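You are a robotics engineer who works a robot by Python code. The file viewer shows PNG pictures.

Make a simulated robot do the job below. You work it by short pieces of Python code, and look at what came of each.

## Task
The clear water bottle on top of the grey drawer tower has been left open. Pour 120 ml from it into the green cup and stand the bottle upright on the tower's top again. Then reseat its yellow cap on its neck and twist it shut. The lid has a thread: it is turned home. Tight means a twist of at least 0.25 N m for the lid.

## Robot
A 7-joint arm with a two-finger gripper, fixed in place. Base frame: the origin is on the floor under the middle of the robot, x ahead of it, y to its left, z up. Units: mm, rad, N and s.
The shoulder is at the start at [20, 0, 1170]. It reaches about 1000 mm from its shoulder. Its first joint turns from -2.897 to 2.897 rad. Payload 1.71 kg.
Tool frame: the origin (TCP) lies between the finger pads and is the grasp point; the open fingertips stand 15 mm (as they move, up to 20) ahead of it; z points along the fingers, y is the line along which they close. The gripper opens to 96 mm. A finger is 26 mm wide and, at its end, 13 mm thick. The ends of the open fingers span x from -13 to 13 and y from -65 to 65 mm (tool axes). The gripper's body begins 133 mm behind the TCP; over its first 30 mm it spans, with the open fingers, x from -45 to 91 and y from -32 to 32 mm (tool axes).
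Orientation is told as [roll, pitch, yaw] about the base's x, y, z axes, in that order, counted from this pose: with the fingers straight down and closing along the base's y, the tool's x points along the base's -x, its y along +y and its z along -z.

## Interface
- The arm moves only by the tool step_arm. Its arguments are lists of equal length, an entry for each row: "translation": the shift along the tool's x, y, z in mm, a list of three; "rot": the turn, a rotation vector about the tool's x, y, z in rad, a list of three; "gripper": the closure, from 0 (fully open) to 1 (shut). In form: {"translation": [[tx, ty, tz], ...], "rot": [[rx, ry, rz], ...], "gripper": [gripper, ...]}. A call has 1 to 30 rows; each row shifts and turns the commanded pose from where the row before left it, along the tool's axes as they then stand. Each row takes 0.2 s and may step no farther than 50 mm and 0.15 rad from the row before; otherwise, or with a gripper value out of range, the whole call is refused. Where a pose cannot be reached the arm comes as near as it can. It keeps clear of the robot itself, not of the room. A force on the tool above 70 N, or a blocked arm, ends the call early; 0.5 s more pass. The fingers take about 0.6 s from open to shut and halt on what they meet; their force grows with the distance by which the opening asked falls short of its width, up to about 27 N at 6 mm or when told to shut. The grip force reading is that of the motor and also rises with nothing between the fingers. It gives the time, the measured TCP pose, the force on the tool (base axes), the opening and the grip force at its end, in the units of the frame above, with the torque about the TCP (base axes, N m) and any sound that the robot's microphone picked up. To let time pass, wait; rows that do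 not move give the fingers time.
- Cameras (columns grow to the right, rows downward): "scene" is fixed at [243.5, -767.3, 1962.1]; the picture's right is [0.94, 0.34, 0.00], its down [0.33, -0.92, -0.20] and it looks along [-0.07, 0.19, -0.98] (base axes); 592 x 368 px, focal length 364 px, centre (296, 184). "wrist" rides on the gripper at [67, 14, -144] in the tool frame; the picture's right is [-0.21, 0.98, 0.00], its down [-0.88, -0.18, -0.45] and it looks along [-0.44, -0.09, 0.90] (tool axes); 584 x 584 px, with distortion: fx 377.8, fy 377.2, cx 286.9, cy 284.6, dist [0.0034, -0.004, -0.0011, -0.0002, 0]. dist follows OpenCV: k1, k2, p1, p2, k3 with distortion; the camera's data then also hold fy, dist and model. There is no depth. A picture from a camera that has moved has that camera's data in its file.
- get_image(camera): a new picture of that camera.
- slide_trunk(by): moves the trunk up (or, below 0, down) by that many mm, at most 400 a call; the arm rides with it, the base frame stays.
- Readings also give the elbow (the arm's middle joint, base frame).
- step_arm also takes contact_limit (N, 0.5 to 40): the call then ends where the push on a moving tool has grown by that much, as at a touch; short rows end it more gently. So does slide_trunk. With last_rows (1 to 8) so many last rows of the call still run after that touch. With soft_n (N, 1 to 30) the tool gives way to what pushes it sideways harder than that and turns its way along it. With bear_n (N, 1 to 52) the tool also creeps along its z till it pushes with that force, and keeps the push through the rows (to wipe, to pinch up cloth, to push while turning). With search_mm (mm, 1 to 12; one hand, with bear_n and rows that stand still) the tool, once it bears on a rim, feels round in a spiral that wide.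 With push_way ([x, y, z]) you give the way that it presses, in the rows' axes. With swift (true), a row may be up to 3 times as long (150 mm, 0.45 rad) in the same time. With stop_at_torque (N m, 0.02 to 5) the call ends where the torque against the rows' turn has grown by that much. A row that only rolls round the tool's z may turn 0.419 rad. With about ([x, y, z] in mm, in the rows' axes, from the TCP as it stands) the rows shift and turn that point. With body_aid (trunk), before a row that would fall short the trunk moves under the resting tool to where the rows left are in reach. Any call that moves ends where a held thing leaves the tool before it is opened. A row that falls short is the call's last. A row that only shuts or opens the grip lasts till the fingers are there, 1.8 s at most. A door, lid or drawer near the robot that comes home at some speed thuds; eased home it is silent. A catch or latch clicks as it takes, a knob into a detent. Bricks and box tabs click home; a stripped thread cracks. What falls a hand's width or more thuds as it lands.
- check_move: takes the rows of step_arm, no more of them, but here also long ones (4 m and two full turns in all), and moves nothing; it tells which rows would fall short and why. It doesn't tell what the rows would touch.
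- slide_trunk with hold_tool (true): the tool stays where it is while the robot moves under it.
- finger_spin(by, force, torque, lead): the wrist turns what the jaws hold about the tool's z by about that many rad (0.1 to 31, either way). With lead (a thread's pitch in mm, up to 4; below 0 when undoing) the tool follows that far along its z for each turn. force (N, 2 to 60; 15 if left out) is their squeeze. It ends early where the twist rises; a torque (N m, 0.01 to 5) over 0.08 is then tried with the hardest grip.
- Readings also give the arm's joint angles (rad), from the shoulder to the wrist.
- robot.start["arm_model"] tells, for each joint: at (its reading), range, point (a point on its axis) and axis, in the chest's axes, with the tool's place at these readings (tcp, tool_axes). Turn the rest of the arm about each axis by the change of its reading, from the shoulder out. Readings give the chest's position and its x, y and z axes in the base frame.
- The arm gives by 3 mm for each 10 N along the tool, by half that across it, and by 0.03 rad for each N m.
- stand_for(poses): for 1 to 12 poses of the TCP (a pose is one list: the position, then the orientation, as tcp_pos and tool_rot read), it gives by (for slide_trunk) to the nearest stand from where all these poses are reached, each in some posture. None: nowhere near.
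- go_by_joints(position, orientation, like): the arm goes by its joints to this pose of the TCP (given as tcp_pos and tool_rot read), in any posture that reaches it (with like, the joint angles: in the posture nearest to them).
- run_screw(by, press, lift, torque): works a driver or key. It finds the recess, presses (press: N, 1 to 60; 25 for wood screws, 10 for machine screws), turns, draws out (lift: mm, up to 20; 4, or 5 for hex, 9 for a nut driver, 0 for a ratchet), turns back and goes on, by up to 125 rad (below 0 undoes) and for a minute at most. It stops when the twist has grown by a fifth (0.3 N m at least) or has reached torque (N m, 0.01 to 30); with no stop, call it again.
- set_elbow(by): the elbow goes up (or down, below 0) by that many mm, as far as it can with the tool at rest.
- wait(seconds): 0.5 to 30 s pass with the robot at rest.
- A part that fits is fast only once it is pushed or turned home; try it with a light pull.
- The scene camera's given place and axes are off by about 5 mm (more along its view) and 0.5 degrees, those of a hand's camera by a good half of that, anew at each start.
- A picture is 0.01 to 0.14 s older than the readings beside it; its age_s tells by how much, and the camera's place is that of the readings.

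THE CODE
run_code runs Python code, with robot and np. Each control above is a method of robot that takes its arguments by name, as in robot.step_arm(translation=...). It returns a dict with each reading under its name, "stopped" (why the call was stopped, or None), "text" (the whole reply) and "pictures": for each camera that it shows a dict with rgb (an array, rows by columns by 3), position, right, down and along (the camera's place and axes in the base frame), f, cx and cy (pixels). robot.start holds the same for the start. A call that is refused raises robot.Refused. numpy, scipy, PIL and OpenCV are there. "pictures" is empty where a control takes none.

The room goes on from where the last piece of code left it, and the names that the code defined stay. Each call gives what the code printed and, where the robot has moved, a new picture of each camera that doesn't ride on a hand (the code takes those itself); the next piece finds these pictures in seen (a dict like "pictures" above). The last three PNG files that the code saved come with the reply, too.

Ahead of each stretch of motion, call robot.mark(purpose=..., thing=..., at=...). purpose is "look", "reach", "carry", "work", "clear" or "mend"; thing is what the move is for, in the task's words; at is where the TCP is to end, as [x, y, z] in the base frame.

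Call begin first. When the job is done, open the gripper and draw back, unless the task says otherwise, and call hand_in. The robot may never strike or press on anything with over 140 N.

Request:
begin()

```text
The code runs in /workdir/runs/start0.
t: 0.0
tcp_pos: [9.0, -507.8, 1234.6]
tool_rot: [-0.003, 0.004, 0.001]
wrist_force: [0.4, 0.6, 0.1]
torque: [0.02, 0.0, 0.03]
finger_gap: 95.8
grip_force: 0.0
joint angles: [1.595, 0.342, -0.058, 1.477, 0.037, 1.323, -1.66]
elbow: [16.6, -171.3, 1539.5]
trunk travel left (down, up): [-250.0, 136.0]
chest position: [20.1, -0.6, 1170.6]
chest axes: [[0.9999, 0.0004, -0.0164], [-0.0004, 1.0, 0.0], [0.0164, 0.0, 0.9999]]
at 0 s; pictures: scene
```

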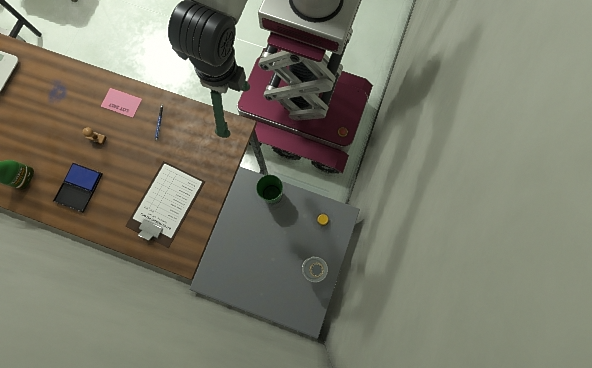

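```python
import json, os
from PIL import Image
print(robot.start.keys())
for k,v in robot.start.items():
    if k not in ('pictures',): print(k, v)
for k,v in robot.start['pictures'].items():
    print(k, {a:b for a,b in v.items() if a!='rgb'})
s=robot.get_image(camera='scene'); w=robot.get_image(camera='wrist')
print(w['text'])
W=w['pictures']['wrist']; S=s['pictures']['scene']
print({a:b for a,b in W.items() if a!='rgb'})
Image.fromarray(W['rgb']).save('w0.png')
Image.fromarray(S['rgb']).crop((180,140,380,350)).resize((1000,1050),Image.LANCZOS).save('s0.png')
```

```text
dict_keys(['stopped', 'text', 't', 'tcp_pos', 'tool_rot', 'wrist_force', 'torque', 'finger_gap', 'grip_force', 'joint angles', 'elbow', 'trunk travel left (down, up)', 'chest position', 'chest axes', 'pictures', 'arm_model'])
stopped None
text t: 0.0
tcp_pos: [9.0, -507.8, 1234.6]
tool_rot: [-0.003, 0.004, 0.001]
wrist_force: [0.4, 0.6, 0.1]
torque: [0.02, 0.0, 0.03]
finger_gap: 95.8
grip_force: 0.0
joint angles: [1.595, 0.342, -0.058, 1.477, 0.037, 1.323, -1.66]
elbow: [16.6, -171.3, 1539.5]
trunk travel left (down, up): [-250.0, 136.0]
chest position: [20.1, -0.6, 1170.6]
chest axes: [[0.9999, 0.0004, -0.0164], [-0.0004, 1.0, 0.0], [0.0164, 0.0, 0.9999]]
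t 0.0
tcp_pos [9.0, -507.8, 1234.6]
tool_rot [-0.003, 0.004, 0.001]
wrist_force [0.4, 0.6, 0.1]
torque [0.02, 0.0, 0.03]
finger_gap 95.8
grip_force 0.0
joint angles [1.595, 0.342, -0.058, 1.477, 0.037, 1.323, -1.66]
elbow [16.6, -171.3, 1539.5]
trunk travel left (down, up) [-250.0, 136.0]
chest position [20.1, -0.6, 1170.6]
chest axes [[0.9999, 0.0004, -0.0164], [-0.0004, 1.0, 0.0], [0.0164, 0.0, 0.9999]]
arm_model {'at': [1.59593, 0.34156, -0.05829, 1.47725, 0.03595, 1.32226, -1.66016], 'range': [[-2.86234, 2.86234], [-1.46608, 2.05949], [-2.56563, 2.56563], [0.03491, 2.56563], [-2.86234, 2.86234], [-2.00713, 2.00713], [-3.00197, 3.00197]], 'point': [[3.5, 0.0, -168.9], [0.8, 0.1, 0.5], [-2.1, -40.4, 114.2], [-11.8, -170.9, 366.7], [-20.9, -284.7, 377.5], [-38.9, -506.4, 321.0], [-36.7, -506.5, 251.0]], 'axis': [[0.0164, 0.0, -0.9999], [0.9995, -0.0252, 0.0164], [-0.0239, -0.3349, 0.942], [0.9968, -0.0801, -0.0032], [-0.0784, -0.966, -0.2463], [0.9955, -0.0889, 0.0317], [0.0316, -0.0023, -0.9995]], 'slides': [False, False, False, False, False, False, False], 'tcp': [-30.8, -507.0, 64.1], 'tool_axes': [[-0.9995, -0.0003, -0.0316], [-0.0002, 1.0, -0.0023], [0.0316, -0.0023, -0.9995]]}
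scene {'position': array([ 243.5, -767.3, 1962.1]), 'right': array([0.941 , 0.3385, 0.    ]), 'down': array([ 0.3316, -0.9216, -0.2016]), 'along': array([-0.0682,  0.1897, -0.9795]), 'f': 364.4, 'cx': 296.0, 'cy': 184.0, 'age_s': 0.025}
wrist {'position': array([ -56.9, -493.4, 1377.7]), 'right': array([ 0.2062,  0.9785, -0.0019]), 'down': array([ 0.8767, -0.1838,  0.4447]), 'along': array([ 0.4347, -0.0934, -0.8957]), 'f': 377.8, 'cx': 286.9, 'cy': 284.6, 'fy': 377.2, 'dist': array([ 0.0034, -0.004 , -0.0011, -0.0002,  0.    ]), 'model': 'radial', 'age_s': 0.045}
taken
{'position': array([ -56.9, -493.4, 1377.7]), 'right': array([ 0.2062,  0.9785, -0.0019]), 'down': array([ 0.8767, -0.1838,  0.4447]), 'along': array([ 0.4347, -0.0934, -0.8957]), 'f': 377.8, 'cx': 286.9, 'cy': 284.6, 'fy': 377.2, 'dist': array([ 0.0034, -0.004 , -0.0011, -0.0002,  0.    ]), 'model': 'radial', 'age_s': 0.045}
at 0 s; pictures: w0.png, s0.png
```

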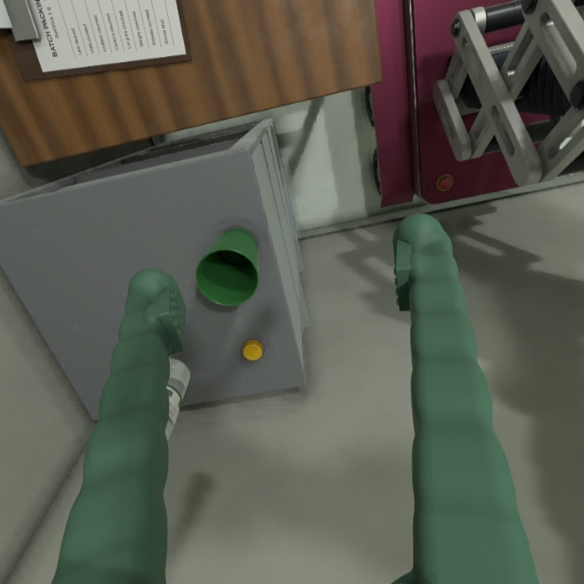

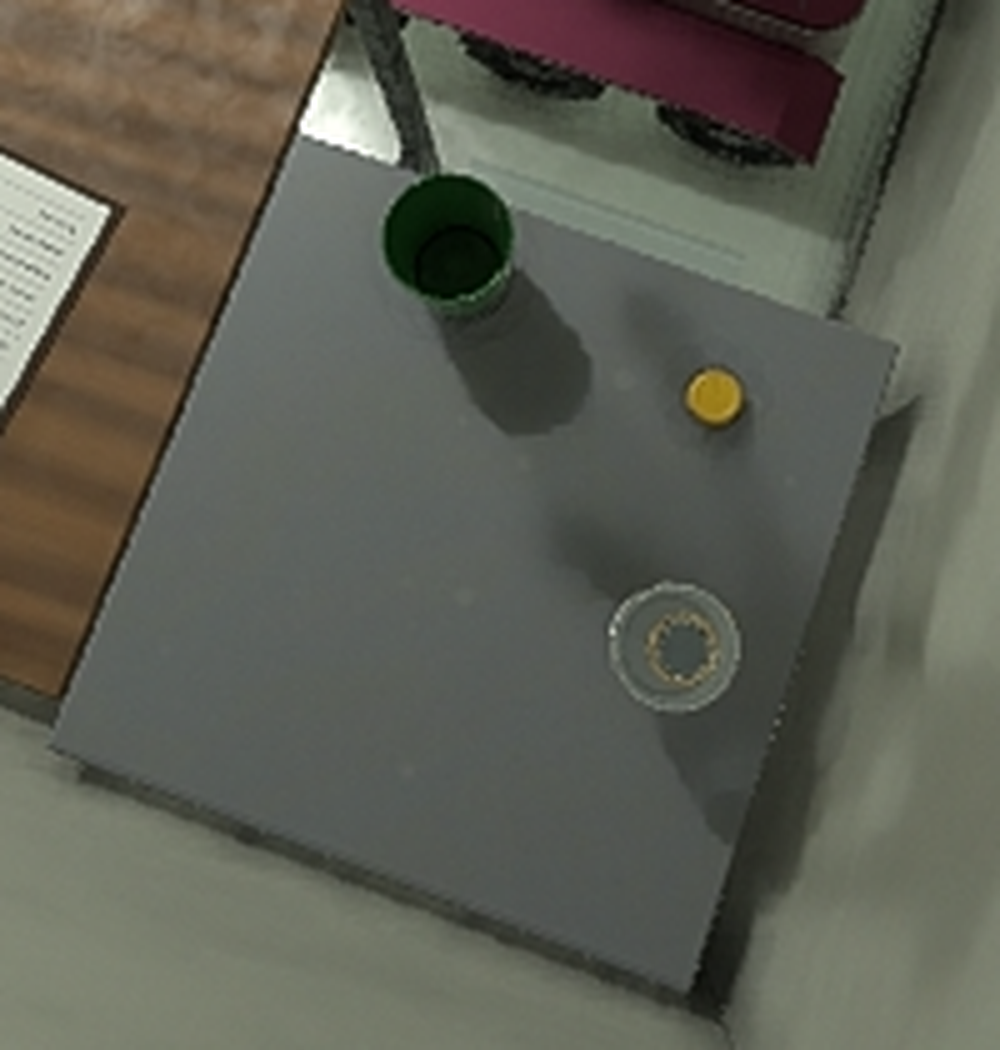

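```python
import cv2
from scipy.spatial.transform import Rotation as Rot
np.set_printoptions(precision=3, suppress=True, linewidth=150)
def ray(c,u,v):
    if 'dist' in c:
        K=np.array([[c['f'],0,c['cx']],[0,c['fy'],c['cy']],[0,0,1]])
        p=cv2.undistortPoints(np.array([[[u,v]]],float),K,np.array(c['dist']))[0,0]
    else: p=[(u-c['cx'])/c['f'],(v-c['cy'])/c['f']]
    d=np.array(c['along'])+p[0]*np.array(c['right'])+p[1]*np.array(c['down'])
    return np.array(c['position']),d/np.linalg.norm(d)
def proj(c,P):
    P=np.atleast_2d(P)-np.array(c['position'])
    q=np.stack([P@np.array(c['right']),P@np.array(c['down']),P@np.array(c['along'])],1)
    if 'dist' in c:
        K=np.array([[c['f'],0,c['cx']],[0,c['fy'],c['cy']],[0,0,1]])
        return cv2.projectPoints(q,np.zeros(3),np.zeros(3),K,np.array(c['dist']))[0][:,0]
    return q[:,:2]/q[:,2:]*c['f']+[c['cx'],c['cy']]
def tri(*obs):
    A=np.zeros((3,3));b=np.zeros(3);rs=[]
    for c,u,v in obs:
        o,d=ray(c,u,v);M=np.eye(3)-np.outer(d,d);A+=M;b+=M@o;rs.append((o,M))
    P=np.linalg.solve(A,b)
    return P,[round(float(np.linalg.norm(M@(P-o))),1) for o,M in rs]
def onz(c,u,v,z):
    o,d=ray(c,u,v);return o+d*(z-o[2])/d[2]
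def crop(c,box,sc,name,gain=1.0):
    im=Image.fromarray(np.clip(c['rgb']*float(gain),0,255).astype(np.uint8)).crop(box)
    im=im.resize((im.width*sc,im.height*sc),Image.BICUBIC); im.save(name); return im
S0,W0=S,W
def sc(x,y): return (180+x/5-0.5,140+y/5-0.5)
print('cap',tri((S0,*sc(715,396)),(W0,253,351)))
print('cup rim',tri((S0,*sc(449,238)),(W0,227,278)))
print('corner fr',tri((S0,*sc(897,346)),(W0,305,386)))
print('corner fl',tri((S0,*sc(302,135)),(W0,248,149)))
print('corner br',tri((S0,*sc(692,990)),(W0,95,421)))
print('desk corner',tri((S0,256,122),(W0,381,81)))
print('desk corner2',tri((S0,192,279),(W0,22,166)))
crop(W0,(130,200,330,460),4,'w0c.png',1.4)
crop(S0,(230,160,370,310),7,'s0c.png',1.5)
```

```text
cap (array([ 280.708, -626.066,  889.116]), [6.0, 6.0])
cup rim (array([ 111.545, -605.861,  977.333]), [4.8, 4.8])
corner fr (array([ 372.655, -559.88 ,  883.779]), [6.2, 6.2])
corner fl (array([ -12.065, -558.675,  866.725]), [4.5, 4.5])
corner br (array([ 378.045, -943.786,  879.951]), [6.4, 6.4])
desk corner (array([ -51.483, -357.56 ,  729.592]), [6.6, 6.6])
desk corner2 (array([ -49.987, -940.201,  739.605]), [3.2, 3.2])
at 0 s; pictures: w0c.png, s0c.png
```

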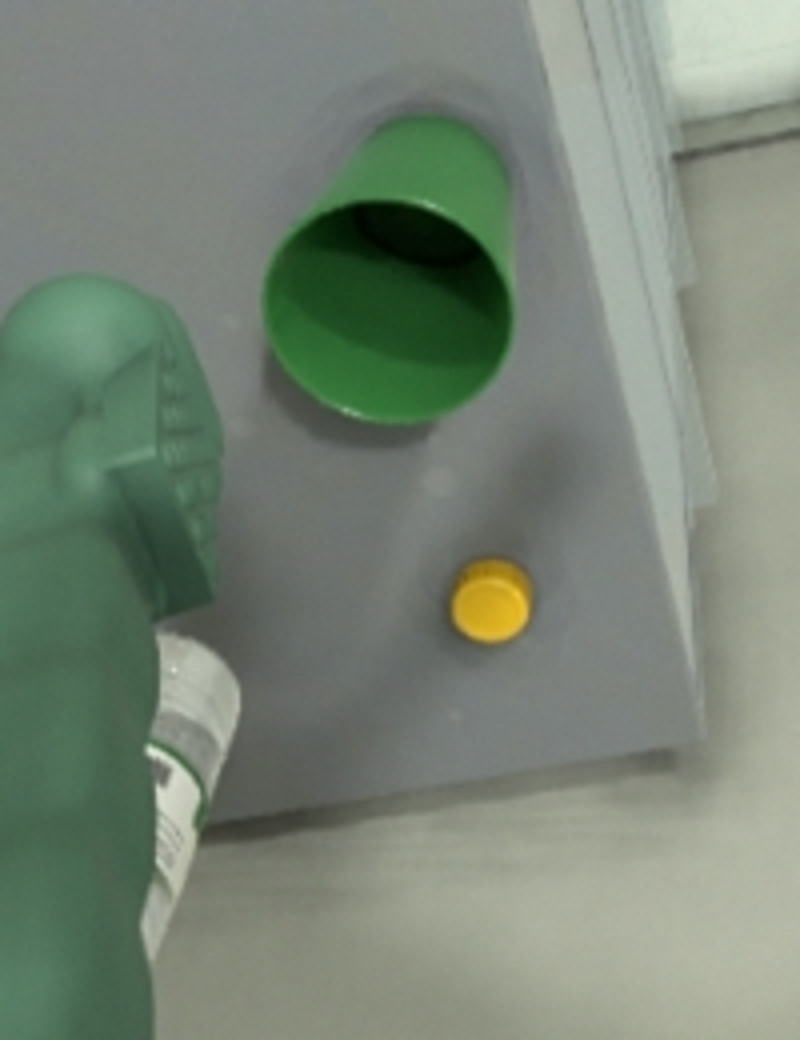

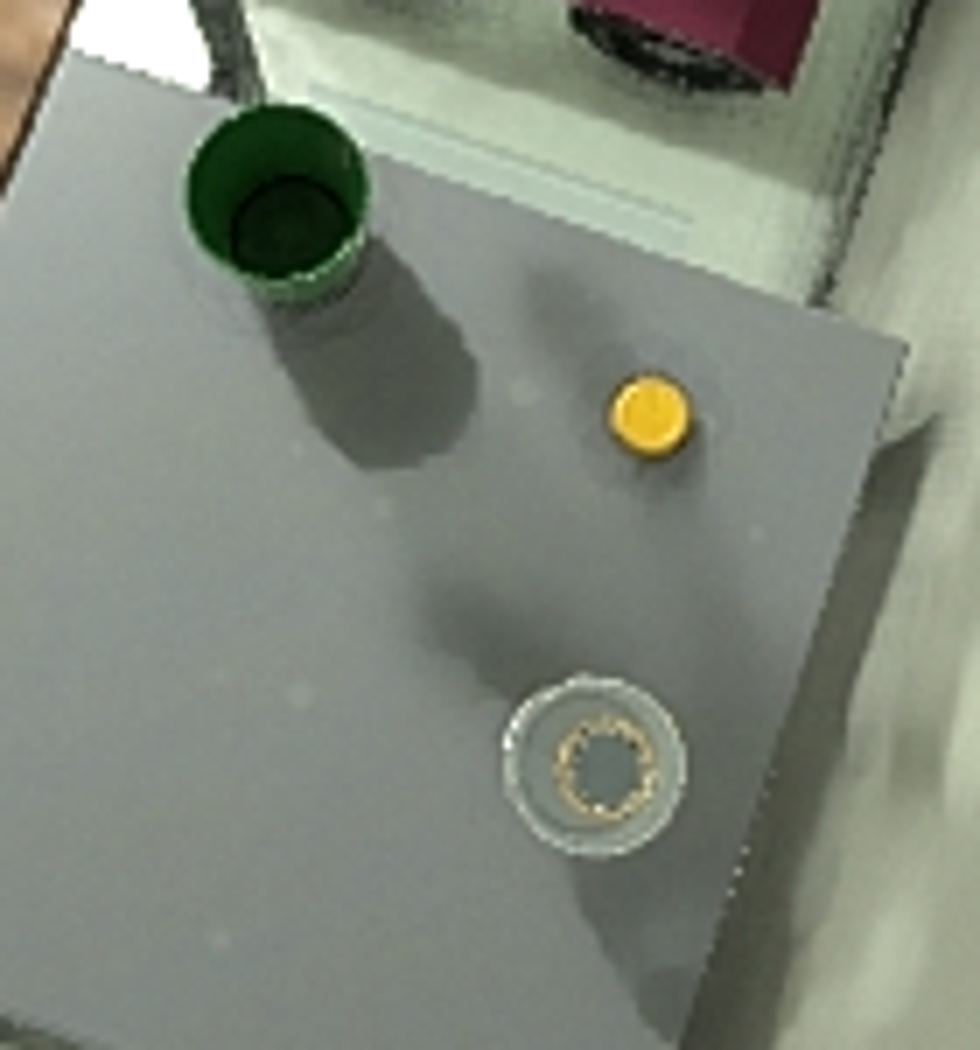

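```python
for z in (1000,1040,1080):
    print(z,'body',onz(S0,314.5,268.8,z),'neck',onz(S0,316.1,269.2,z))
print('wall floor', onz(S0,414,0,0),onz(S0,347,202,0), onz(W0,305,236,0), onz(W0,583,183,0))
print('bottle base', onz(W0,174,372,875))
am=robot.start['arm_model']
Q0=np.array(am['at']);RNG=np.array(am['range']);PT=np.array(am['point']);AX=np.array(am['axis']);AX/=np.linalg.norm(AX,axis=1)[:,None]
TA=np.array(am['tool_axes']).T
u,_,vt=np.linalg.svd(TA);TA=u@vt
CH=np.array(robot.start['chest position']);CA=np.array(robot.start['chest axes']).T
def fk(q,ch=None,full=False):
    ch=CH if ch is None else ch
    R=np.eye(3);t=np.zeros(3);pts=[];axs=[]
    for i in range(7):
        pts.append(ch+CA@(R@PT[i]+t));axs.append(CA@R@AX[i])
        Ri=Rot.from_rotvec(AX[i]*(q[i]-Q0[i])).as_matrix()
        t=R@(PT[i]-Ri@PT[i])+t;R=R@Ri
    p=ch+CA@(R@np.array(am['tcp'])+t);M=CA@R@TA
    return (p,M,np.array(pts),np.array(axs)) if full else (p,M)
R0=np.diag([-1.,1,-1])
def rpy2R(r): return Rot.from_euler('xyz',r).as_matrix()@R0
def R2rpy(R): return Rot.from_matrix(R@R0.T).as_euler('xyz')
print(fk(Q0), rpy2R(robot.start['tool_rot']))
from scipy.optimize import least_squares
def ik(p,R,q0,ch=None,w=0.5):
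    def f(q):
        a,M=fk(q,ch)
        return np.r_[a-p,300*Rot.from_matrix(M@R.T).as_rotvec(),w*(q-q0)]
    r=least_squares(f,np.clip(q0,RNG[:,0]+1e-3,RNG[:,1]-1e-3),bounds=(RNG[:,0],RNG[:,1]))
    return r.x,np.linalg.norm(r.fun[:6])
def side(yaw,pitch=0,roll=0):
    # yaw: heading of tool z from -Y toward +X ; pitch down ; camera up
    z=np.array([np.sin(yaw)*np.cos(pitch),-np.cos(yaw)*np.cos(pitch),-np.sin(pitch)])
    y=np.cross(z,[0,0,1]);y/=np.linalg.norm(y);x=np.cross(y,z)
    return np.stack([x,y,z],1)@Rot.from_rotvec([0,0,roll]).as_matrix()
rng=np.random.default_rng(0)
for yaw in (0,0.25,0.5,0.8):
    print('yaw',yaw)
    sols=[]
    for k in range(40):
        q,e=ik(np.array([297,-778,970.]),side(yaw),rng.uniform(RNG[:,0],RNG[:,1])*0.5+Q0*0.5,w=0.05)
        if e<1: sols.append(q)
    sols.sort(key=lambda q:np.linalg.norm(q-Q0))
    for q in sols[:6]: print(q, fk(q,full=True)[2][3])
```

```text
1000 body [ 296.685 -774.407 1000.   ] neck [ 300.886 -773.96  1000.   ]
1040 body [ 294.474 -774.111 1040.   ] neck [ 298.501 -773.683 1040.   ]
1080 body [ 292.262 -773.816 1080.   ] neck [ 296.115 -773.406 1080.   ]
wall floor [397.92  942.103   0.   ] [ 401.899 -387.452    0.   ] [ 422.553 -526.449    0.   ] [432.232 485.658  -0.   ]
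bottle base [ 308.918 -765.303  875.   ]
(array([  -9.443, -507.612, 1235.199]), array([[-1.   , -0.001,  0.015],
       [-0.001,  1.   , -0.002],
       [-0.015, -0.002, -1.   ]])) [[-1.    -0.001 -0.004]
 [-0.001  1.    -0.003]
 [ 0.004 -0.003 -1.   ]]
yaw 0
[ 0.554  1.561 -0.965  1.373  0.904 -0.657 -2.716] [ 346.676 -239.181 1153.087]
[ 0.54   1.582 -1.001  1.373  0.912 -0.633 -2.685] [ 349.268 -234.904 1145.574]
[ 0.539  1.584 -1.004  1.373  0.912 -0.631 -2.682] [ 349.441 -234.6   1145.027]
[ 0.427  1.898 -1.459  1.373  0.84  -0.319 -2.132] [ 350.704 -192.467 1037.697]
[ 0.737  1.382 -0.586  1.373  0.787 -0.884 -3.002] [ 303.815 -285.905 1215.164]
[ 0.737  1.382 -0.586  1.373  0.787 -0.884 -3.002] [ 303.815 -285.905 1215.164]
yaw 0.25
[ 0.815  1.363 -0.596  1.462  0.356 -1.033 -2.716] [ 279.705 -306.763 1222.753]
[ 0.722  1.438 -0.765  1.462  0.409 -0.981 -2.563] [ 305.381 -286.584 1196.862]
[ 0.717  1.443 -0.776  1.462  0.412 -0.978 -2.553] [ 306.868 -285.263 1194.962]
[ 0.693  1.467 -0.822  1.462  0.426 -0.962 -2.51 ] [ 312.948 -279.614 1186.542]
[ 0.653  1.514 -0.905  1.462  0.448 -0.931 -2.428] [ 322.819 -269.34  1169.979]
[ 0.629  1.546 -0.957  1.462  0.462 -0.91  -2.376] [ 328.16  -262.929 1158.776]
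yaw 0.5
[ 1.104  1.285 -0.309  1.448 -0.126 -1.187 -2.796] [ 189.037 -359.766 1249.371]
[ 1.103  1.285 -0.311  1.448 -0.126 -1.188 -2.795] [ 189.358 -359.638 1249.265]
[ 1.068  1.297 -0.367  1.448 -0.101 -1.192 -2.75 ] [ 200.258 -355.171 1245.293]
[ 1.167  1.269 -0.209  1.448 -0.169 -1.177 -2.874] [ 169.072 -367.265 1254.773]
[ 1.032  1.312 -0.426  1.448 -0.075 -1.196 -2.702] [ 211.661 -350.192 1240.298]
[ 0.985  1.334 -0.503  1.448 -0.04  -1.2   -2.639] [ 226.092 -343.389 1232.601]
yaw 0.8
[ 1.446  1.306  0.047  1.295 -0.749 -1.127 -2.819] [  72.322 -395.728 1239.236]
[ 1.438  1.306  0.033  1.295 -0.742 -1.133 -2.812] [  74.871 -395.37  1239.335]
[ 1.485  1.309  0.113  1.295 -0.784 -1.097 -2.854] [  59.637 -397.343 1238.253]
[ 1.402  1.306 -0.03   1.295 -0.707 -1.161 -2.777] [  86.967 -393.521 1239.353]
[ 1.5    1.311  0.139  1.295 -0.799 -1.084 -2.868] [  54.492 -397.919 1237.62 ]
[ 1.399  1.306 -0.035  1.295 -0.704 -1.163 -2.775] [  87.897 -393.369 1239.324]
at 0 s; pictures: none, as the robot has not moved
```

```python
for i in range(3):
    r=robot.wait(seconds=2); print(r['wrist_force'],r['torque'],r['tcp_pos'],r['joint angles'])
print(r['text'])
B=np.array([297,-775,985.])
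for yaw,pitch in ((0.35,0.3),(0.5,0.3),(0.5,0.15),(0.6,0.35)):
    R=side(yaw,pitch)
    print('yaw,pitch',yaw,pitch)
    for q3 in (-0.2,-0.45,-0.7):
        q=np.array([1.1,1.0,q3,1.8,0,-0.8,-2.7])
        q,e=ik(B-130*R[:,2],R,q); print(' pre',q,round(e,1),fk(q,full=True)[2][3])
        q,e=ik(B,R,q); print(' grs',q,round(e,1),fk(q,full=True)[2][3])
for P in ([195,-685,1095],[200,-675,1095],[281,-626,885],[297,-775,1095]):
    print(P,robot.stand_for(poses=[P+[0,0,0]])['text'])
```

```text
[-0.1, 0.1, -0.3] [0.0, -0.06, 0.0] [8.6, -507.3, 1235.1] [1.595, 0.34, -0.059, 1.478, 0.035, 1.323, -1.66]
[-0.2, -0.1, 0.2] [0.0, 0.0, -0.02] [8.5, -507.3, 1235.1] [1.595, 0.34, -0.059, 1.478, 0.035, 1.323, -1.66]
[0.5, 0.0, 0.0] [0.02, -0.02, -0.01] [8.5, -507.3, 1235.1] [1.595, 0.34, -0.059, 1.478, 0.035, 1.323, -1.66]
t: 6.0
tcp_pos: [8.5, -507.3, 1235.1]
tool_rot: [-0.004, 0.004, 0.001]
wrist_force: [0.5, 0.0, 0.0]
mean force: [-0.16, -0.14, 0.21]
torque: [0.02, -0.02, -0.01]
finger_gap: 95.8
grip_force: 0.1
joint angles: [1.595, 0.34, -0.059, 1.478, 0.035, 1.323, -1.66]
elbow: [14.1, -168.7, 1541.4]
trunk travel left (down, up): [-250.0, 136.0]
chest position: [20.1, -0.6, 1170.6]
chest axes: [[0.9999, -0.0001, -0.0164], [0.0001, 1.0, 0.0], [0.0164, 0.0, 0.9999]]
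yaw,pitch 0.35 0.3
 pre [ 1.001  0.858 -0.297  2.034 -0.053 -1.002 -2.893] 0.0 [ 188.736 -283.287 1406.322]
 grs [ 1.056  1.089 -0.273  1.538 -0.055 -0.741 -2.86 ] 0.0 [ 195.985 -330.959 1324.751]
 pre [ 0.916  0.882 -0.407  2.034 -0.067 -1.007 -2.798] 0.0 [ 211.671 -274.131 1399.558]
 grs [ 0.992  1.108 -0.374  1.538 -0.069 -0.746 -2.756] 0.0 [ 214.892 -323.059 1318.695]
 pre [ 0.837  0.913 -0.512  2.034 -0.08  -1.013 -2.703] 0.0 [ 233.897 -264.862 1390.643]
 grs [ 0.932  1.132 -0.472  1.538 -0.082 -0.751 -2.655] 0.0 [ 232.795 -315.162 1310.904]
yaw,pitch 0.5 0.3
 pre [ 1.138  0.863 -0.279  2.006 -0.345 -1.052 -2.831] 0.0 [ 149.836 -304.382 1404.567]
 grs [ 1.143  1.09  -0.238  1.519 -0.332 -0.793 -2.752] 0.0 [ 168.022 -344.714 1323.889]
 pre [ 1.049  0.887 -0.395  2.006 -0.348 -1.081 -2.74 ] 0.0 [ 174.919 -297.783 1397.75 ]
 grs [ 1.074  1.109 -0.348  1.519 -0.333 -0.817 -2.654] 0.0 [ 188.803 -337.671 1318.04 ]
 pre [ 0.965  0.919 -0.507  2.006 -0.348 -1.11  -2.65 ] 0.0 [ 199.503 -290.895 1388.435]
 grs [ 1.009  1.134 -0.454  1.519 -0.33  -0.841 -2.558] 0.0 [ 208.697 -330.465 1310.086]
yaw,pitch 0.5 0.15
 pre [ 1.127  0.993 -0.294  2.006 -0.257 -1.321 -2.86 ] 0.0 [ 164.187 -328.083 1359.861]
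 grs [ 1.128  1.16  -0.263  1.519 -0.231 -0.999 -2.797] 0.0 [ 176.493 -351.549 1297.694]
 pre [ 1.042  1.02  -0.403  2.006 -0.234 -1.342 -2.77 ] 0.0 [ 190.333 -320.147 1351.611]
 grs [ 1.06   1.18  -0.37   1.519 -0.209 -1.016 -2.708] 0.0 [ 197.385 -343.918 1291.028]
 pre [ 0.962  1.053 -0.506  2.006 -0.211 -1.362 -2.682] 0.0 [ 215.195 -311.758 1340.887]
 grs [ 0.997  1.207 -0.472  1.519 -0.186 -1.03  -2.622] 0.0 [ 216.937 -336.13  1282.377]
yaw,pitch 0.6 0.35
 pre [ 1.219  0.84  -0.268  1.948 -0.572 -0.986 -2.75 ] 0.0 [ 123.203 -308.539 1412.195]
 grs [ 1.197  1.081 -0.217  1.48  -0.558 -0.758 -2.641] 0.0 [ 149.314 -350.629 1327.292]
 pre [ 1.124  0.864 -0.395  1.948 -0.572 -1.034 -2.663] 0.0 [ 149.688 -303.816 1405.382]
 grs [ 1.124  1.099 -0.337  1.48  -0.551 -0.8   -2.545] 0.0 [ 171.603 -344.221 1321.484]
 pre [ 1.035  0.898 -0.517  1.948 -0.567 -1.082 -2.577] 0.0 [ 175.769 -298.838 1395.774]
 grs [ 1.055  1.125 -0.453  1.48  -0.539 -0.841 -2.453] 0.0 [ 192.935 -337.635 1313.262]
[195, -685, 1095] by: None
[200, -675, 1095] by: 100.0
[281, -626, 885] by: 0.0
[297, -775, 1095] by: None
at 6 s; pictures: scene
```

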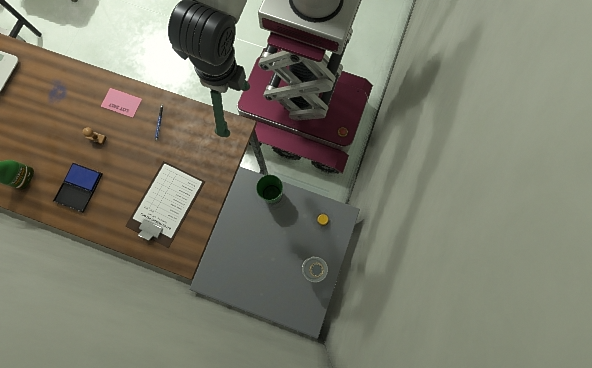

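```python
def cur(r): return np.array(r['tcp_pos'],float), rpy2R(r['tool_rot'])
def rows_from(p,R,poses):
    T=[];Ro=[]
    for p2,R2 in poses:
        T.append((R.T@(np.array(p2)-p)).tolist());Ro.append(Rot.from_matrix(R.T@R2).as_rotvec().tolist());p,R=np.array(p2,float),R2
    return T,Ro
p,R=cur(r)
for P in ([195,-685,959],[195,-700,959],[195,-715,959],[195,-670,959],[50,-680,959],[195,-650,1095],[195,-670,1095]):
    T,Ro=rows_from(p,R,[(P,R0)])
    c=robot.check_move(translation=T,rot=Ro,gripper=[0])
    print(P,c['text'])
print(c.keys())
```

```text
[195, -685, 959] every row is in reach
[195, -700, 959] every row is in reach
[195, -715, 959] every row is in reach
[195, -670, 959] every row is in reach
[50, -680, 959] every row is in reach
[195, -650, 1095] every row is in reach
[195, -670, 1095] every row is in reach
dict_keys(['stopped', 'text', 'every row is in reach', 'pictures'])
at 6 s; pictures: scene
```

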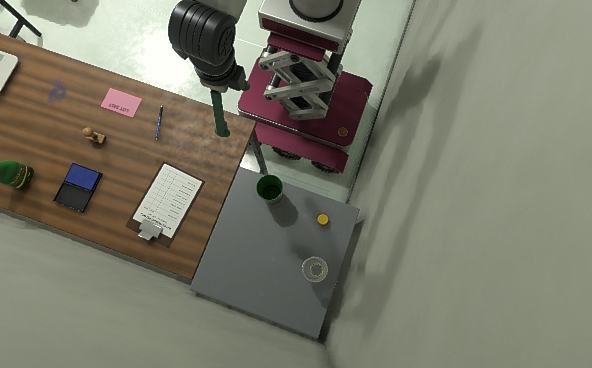

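```python
for P in ([195,-730,959],[195,-760,959],[297,-775,959],[195,-685,1095],[195,-685,1130],[195,-700,1095]):
    T,Ro=rows_from(p,R,[(P,R0)])
    c=robot.check_move(translation=T,rot=Ro,gripper=[0])
    print(P,c['text'])
Rg=side(0.5,0.3)
pre=np.array([297,-775,1000.])-140*Rg[:,2]
qpre,e=ik(pre,Rg,np.array([1.05,0.88,-0.4,2.0,-0.35,-1.08,-2.7]));print(pre,R2rpy(Rg),qpre,e)
for s_ in np.linspace(0,1,11):
    q=Q0+(qpre-Q0)*s_
    a,M,pts,_=fk(q,full=True);print(round(s_,1),a,M[:,2],pts[3],pts[5])
```

```text
[195, -730, 959] would fall short: row 1 (row 1: the arm is stretched; short by 9.0 mm and 0.0 rad; no clear posture reaches the last pose from here; it does with the tool turned by [-0.262, 0.0, 0.0] rad about the base axes; with body_aid the robot looks for a place from which the rows are in reach)
[195, -760, 959] would fall short: row 1 (row 1: the arm is stretched; short by 57.0 mm and 0.0 rad; no clear posture reaches the last pose from here; it does with the tool turned by [-0.524, 0.0, 0.0] rad about the base axes; with body_aid the robot looks for a place from which the rows are in reach)
[297, -775, 959] would fall short: row 1 (row 1: the arm is stretched; short by 121.0 mm and 0.0 rad; no clear posture reaches the last pose from here; with body_aid the robot looks for a place from which the rows are in reach)
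[195, -685, 1095] every row is in reach
[195, -685, 1130] every row is in reach
[195, -700, 1095] every row is in reach
[ 232.878 -657.626 1041.373] [0.    1.271 2.071] [ 1.034  0.84  -0.419  2.045 -0.368 -1.076 -2.727] 7.218627946381811e-05
0.0 [  -9.443 -507.612 1235.199] [ 0.015 -0.002 -1.   ] [  14.383 -171.505 1537.457] [ -13.329 -507.016 1492.206]
0.1 [ -10.258 -552.916 1193.586] [-0.047 -0.132 -0.99 ] [  23.174 -189.567 1528.52 ] [   1.839 -518.895 1448.075]
0.2 [  -6.619 -593.989 1157.601] [-0.095 -0.264 -0.96 ] [  33.936 -206.616 1518.727] [  17.811 -526.032 1404.284]
0.3 [   2.856 -630.16  1127.289] [-0.121 -0.395 -0.911] [  46.548 -222.453 1508.109] [  33.997 -528.521 1361.313]
0.4 [  19.143 -660.487 1102.391] [-0.119 -0.521 -0.845] [  60.87  -236.893 1496.698] [  49.844 -526.557 1319.617]
0.5 [  42.629 -683.803 1082.439] [-0.087 -0.636 -0.767] [  76.741 -249.769 1484.528] [  64.852 -520.431 1279.624]
0.6 [  72.998 -698.835 1066.887] [-0.022 -0.733 -0.68 ] [  93.986 -260.931 1471.634] [  78.592 -510.512 1241.724]
0.7 [ 109.192 -704.386 1055.239] [ 0.072 -0.806 -0.588] [ 112.417 -270.25  1458.054] [  90.709 -497.232 1206.269]
0.8 [ 149.47  -699.544 1047.156] [ 0.189 -0.85  -0.492] [ 131.832 -277.619 1443.823] [ 100.939 -481.071 1173.564]
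0.9 [ 191.56  -683.884 1042.505] [ 0.321 -0.861 -0.394] [ 152.022 -282.95  1428.983] [ 109.107 -462.541 1143.863]
1.0 [ 232.878 -657.626 1041.373] [ 0.458 -0.838 -0.296] [ 172.769 -286.18  1413.571] [ 115.131 -442.161 1117.368]
at 6 s; pictures: scene
```

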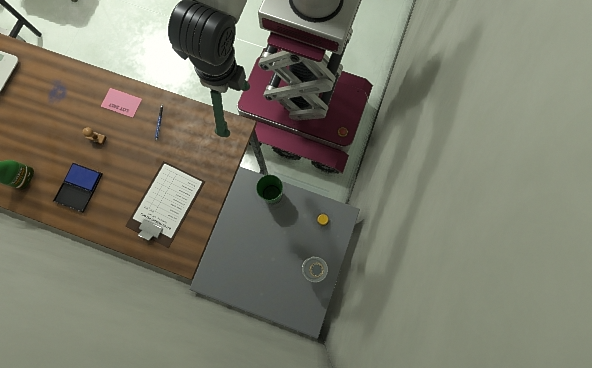

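```python
robot.mark(purpose='reach',thing='clear water bottle',at=[297,-775,1000])
r=robot.go_by_joints(position=pre.tolist(),orientation=R2rpy(Rg).tolist(),like=qpre.tolist())
print(r['text'])
W1=robot.get_image(camera='wrist')['pictures']['wrist'];r1=r
crop(W1,(0,0,584,584),2,'w1.png',1.2)
print(fk(np.array(r['joint angles']),np.array(r['chest position'])))
```

```text
t: 10.6
tcp_pos: [234.1, -658.6, 1041.9]
tool_rot: [-0.015, 1.271, 2.055]
wrist_force: [0.1, 0.8, 0.3]
torque: [0.01, 0.0, -0.03]
finger_gap: 95.8
grip_force: 0.1
joint angles: [1.052, 0.836, -0.442, 2.056, -0.405, -1.105, -2.69]
elbow: [166.8, -288.0, 1415.6]
trunk travel left (down, up): [-250.0, 136.0]
chest position: [20.2, -0.6, 1170.7]
chest axes: [[0.9999, -0.0001, -0.0164], [0.0001, 1.0, 0.0001], [0.0164, -0.0001, 0.9999]]
(array([ 217.204, -658.198, 1046.044]), array([[ 0.123, -0.879,  0.461],
       [-0.262, -0.477, -0.839],
       [ 0.957, -0.017, -0.289]]))
at 11 s; pictures: scene, w1.png
```

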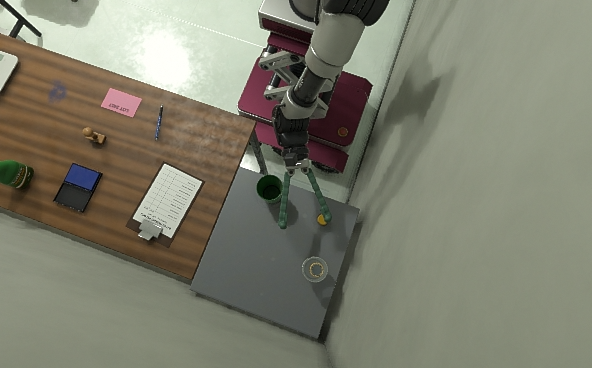

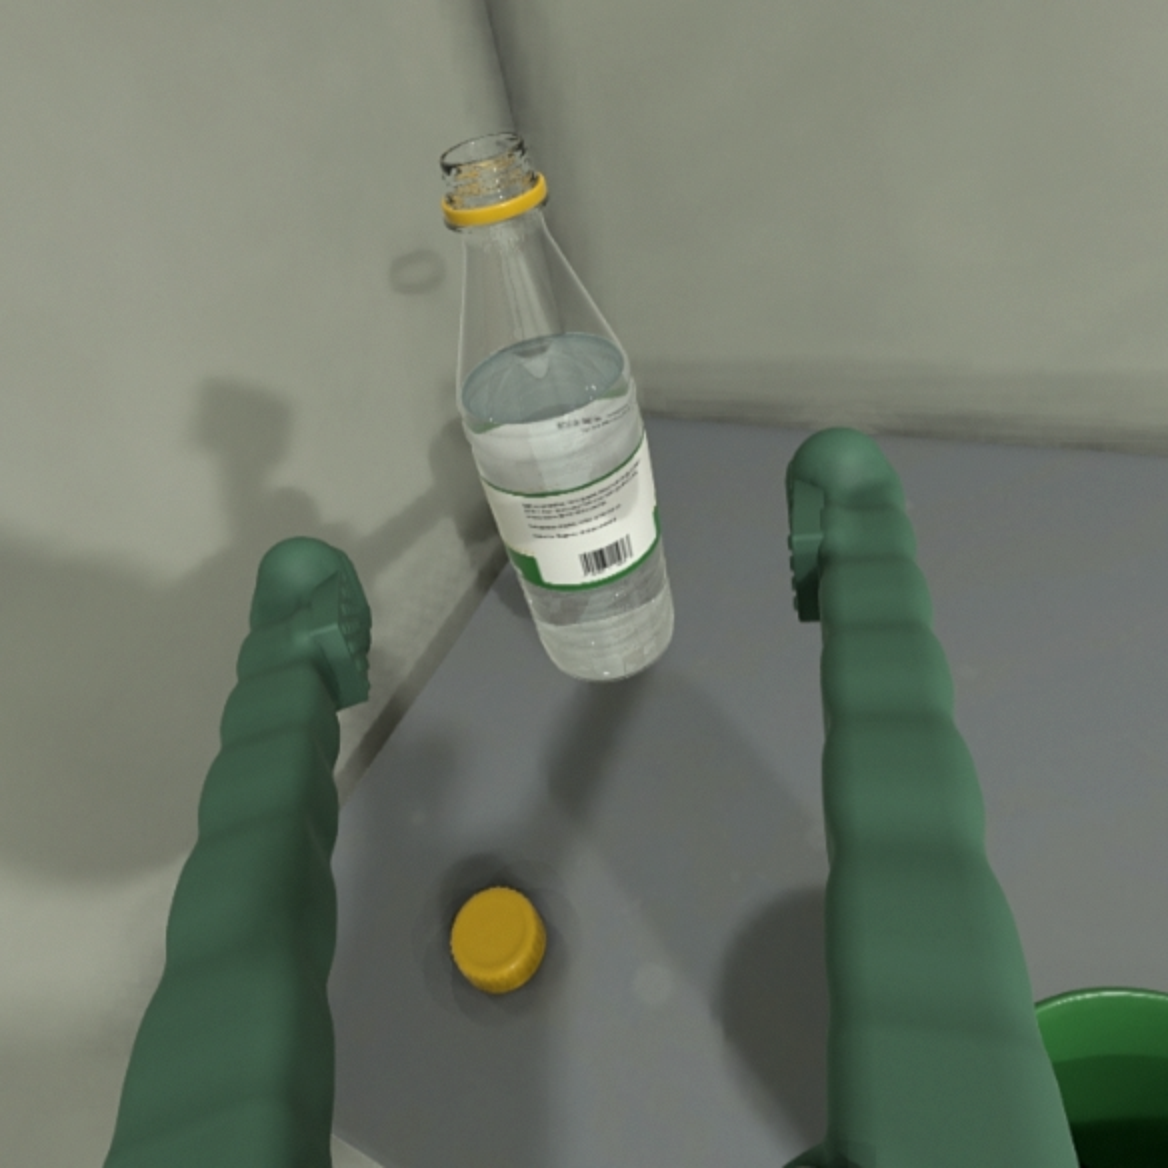

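```python
from PIL import ImageDraw
def gridcrop(c,box,sc,name,gain=1.0,step=10,pts=None,curves=None):
    im=crop(c,box,sc,name,gain);d=ImageDraw.Draw(im)
    for u in range((box[0]//step+1)*step,box[2],step):
        x=(u+0.5-box[0])*sc;d.line([x,0,x,8],fill=(255,0,0));d.text((x+2,8),str(u),fill=(255,0,0))
    for v in range((box[1]//step+1)*step,box[3],step):
        y=(v+0.5-box[1])*sc;d.line([0,y,8,y],fill=(255,0,0));d.text((10,y-5),str(v),fill=(255,0,0))
    for P in (curves or []):
        for u,v in P:
            x=(u+0.5-box[0])*sc;y=(v+0.5-box[1])*sc;d.ellipse([x-1,y-1,x+1,y+1],fill=(255,0,255))
    im.save(name)
S1=seen['scene']
gridcrop(W1,(205,55,335,230),7,'a.png',1.3)
gridcrop(W1,(220,195,350,350),7,'b.png',1.3)
gridcrop(S1,(245,150,345,290),8,'c.png',1.5)
```

```text
at 11 s; pictures: a.png, b.png, c.png
```

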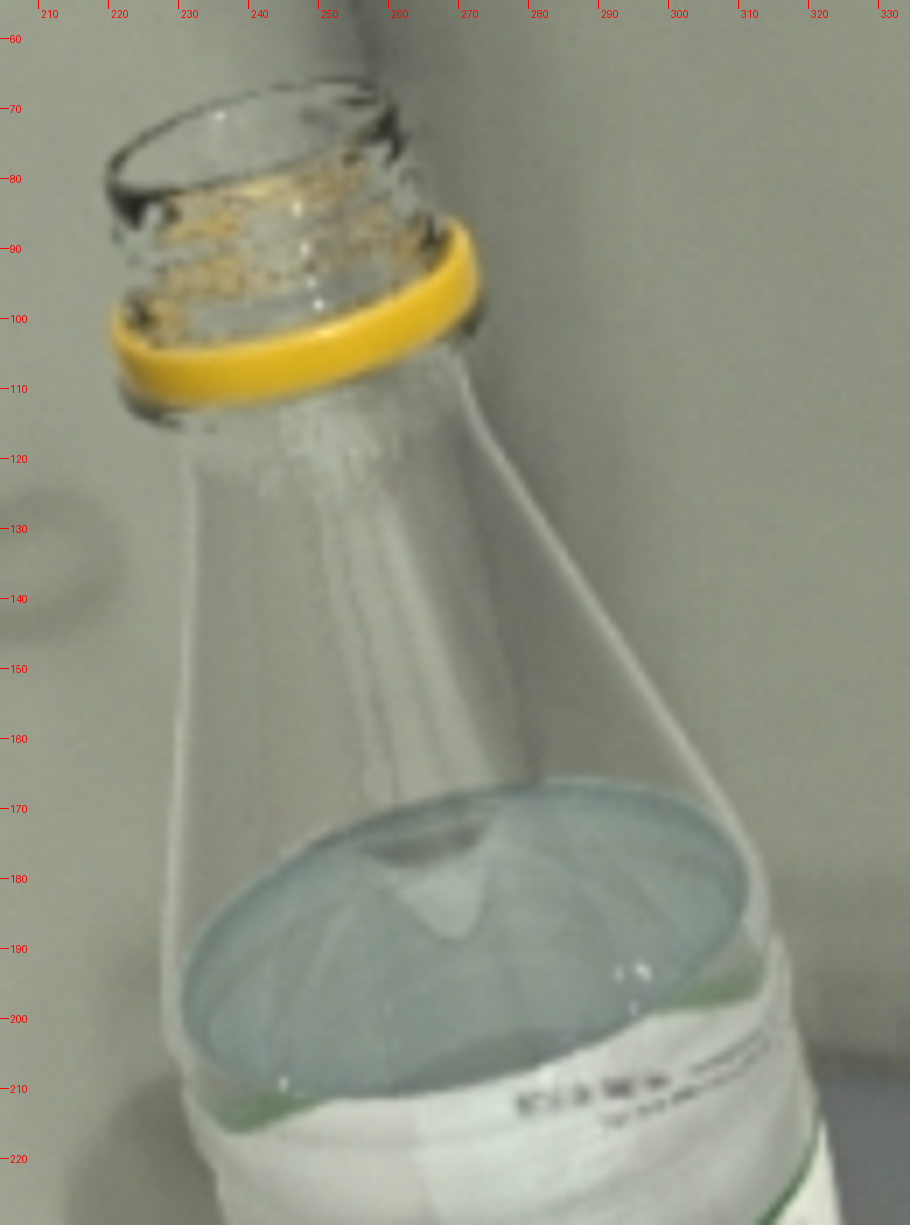

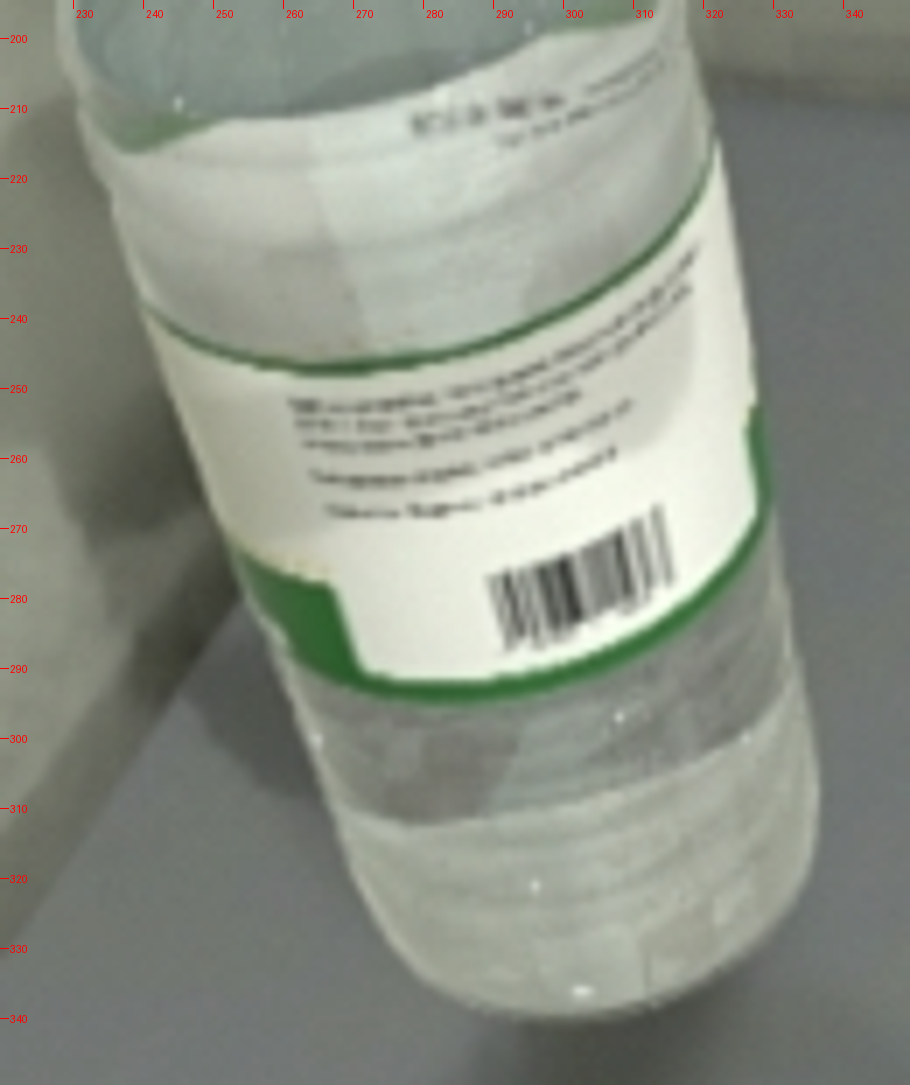

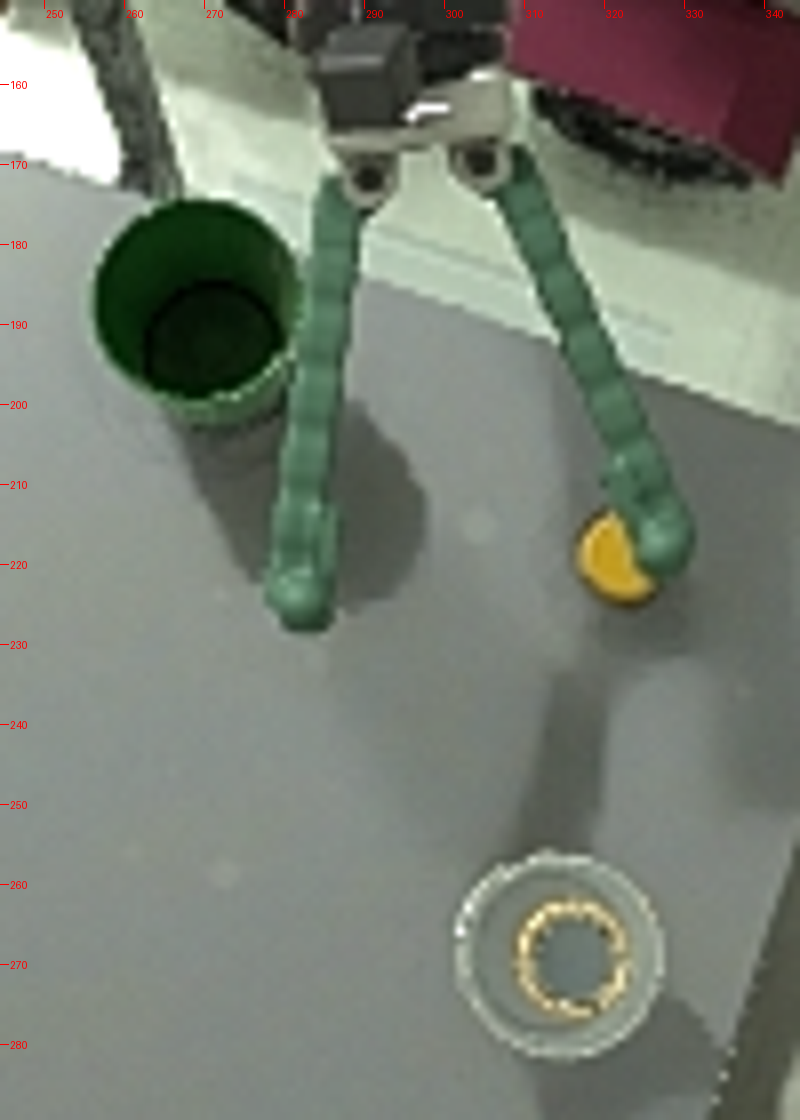

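```python
gridcrop(W1,(195,390,345,515),7,'a.png',1.4)
gridcrop(W0,(185,220,285,390),7,'b.png',1.4)
gridcrop(S0,(245,165,345,290),9,'c.png',1.5)
```

```text
at 11 s; pictures: a.png, b.png, c.png
```

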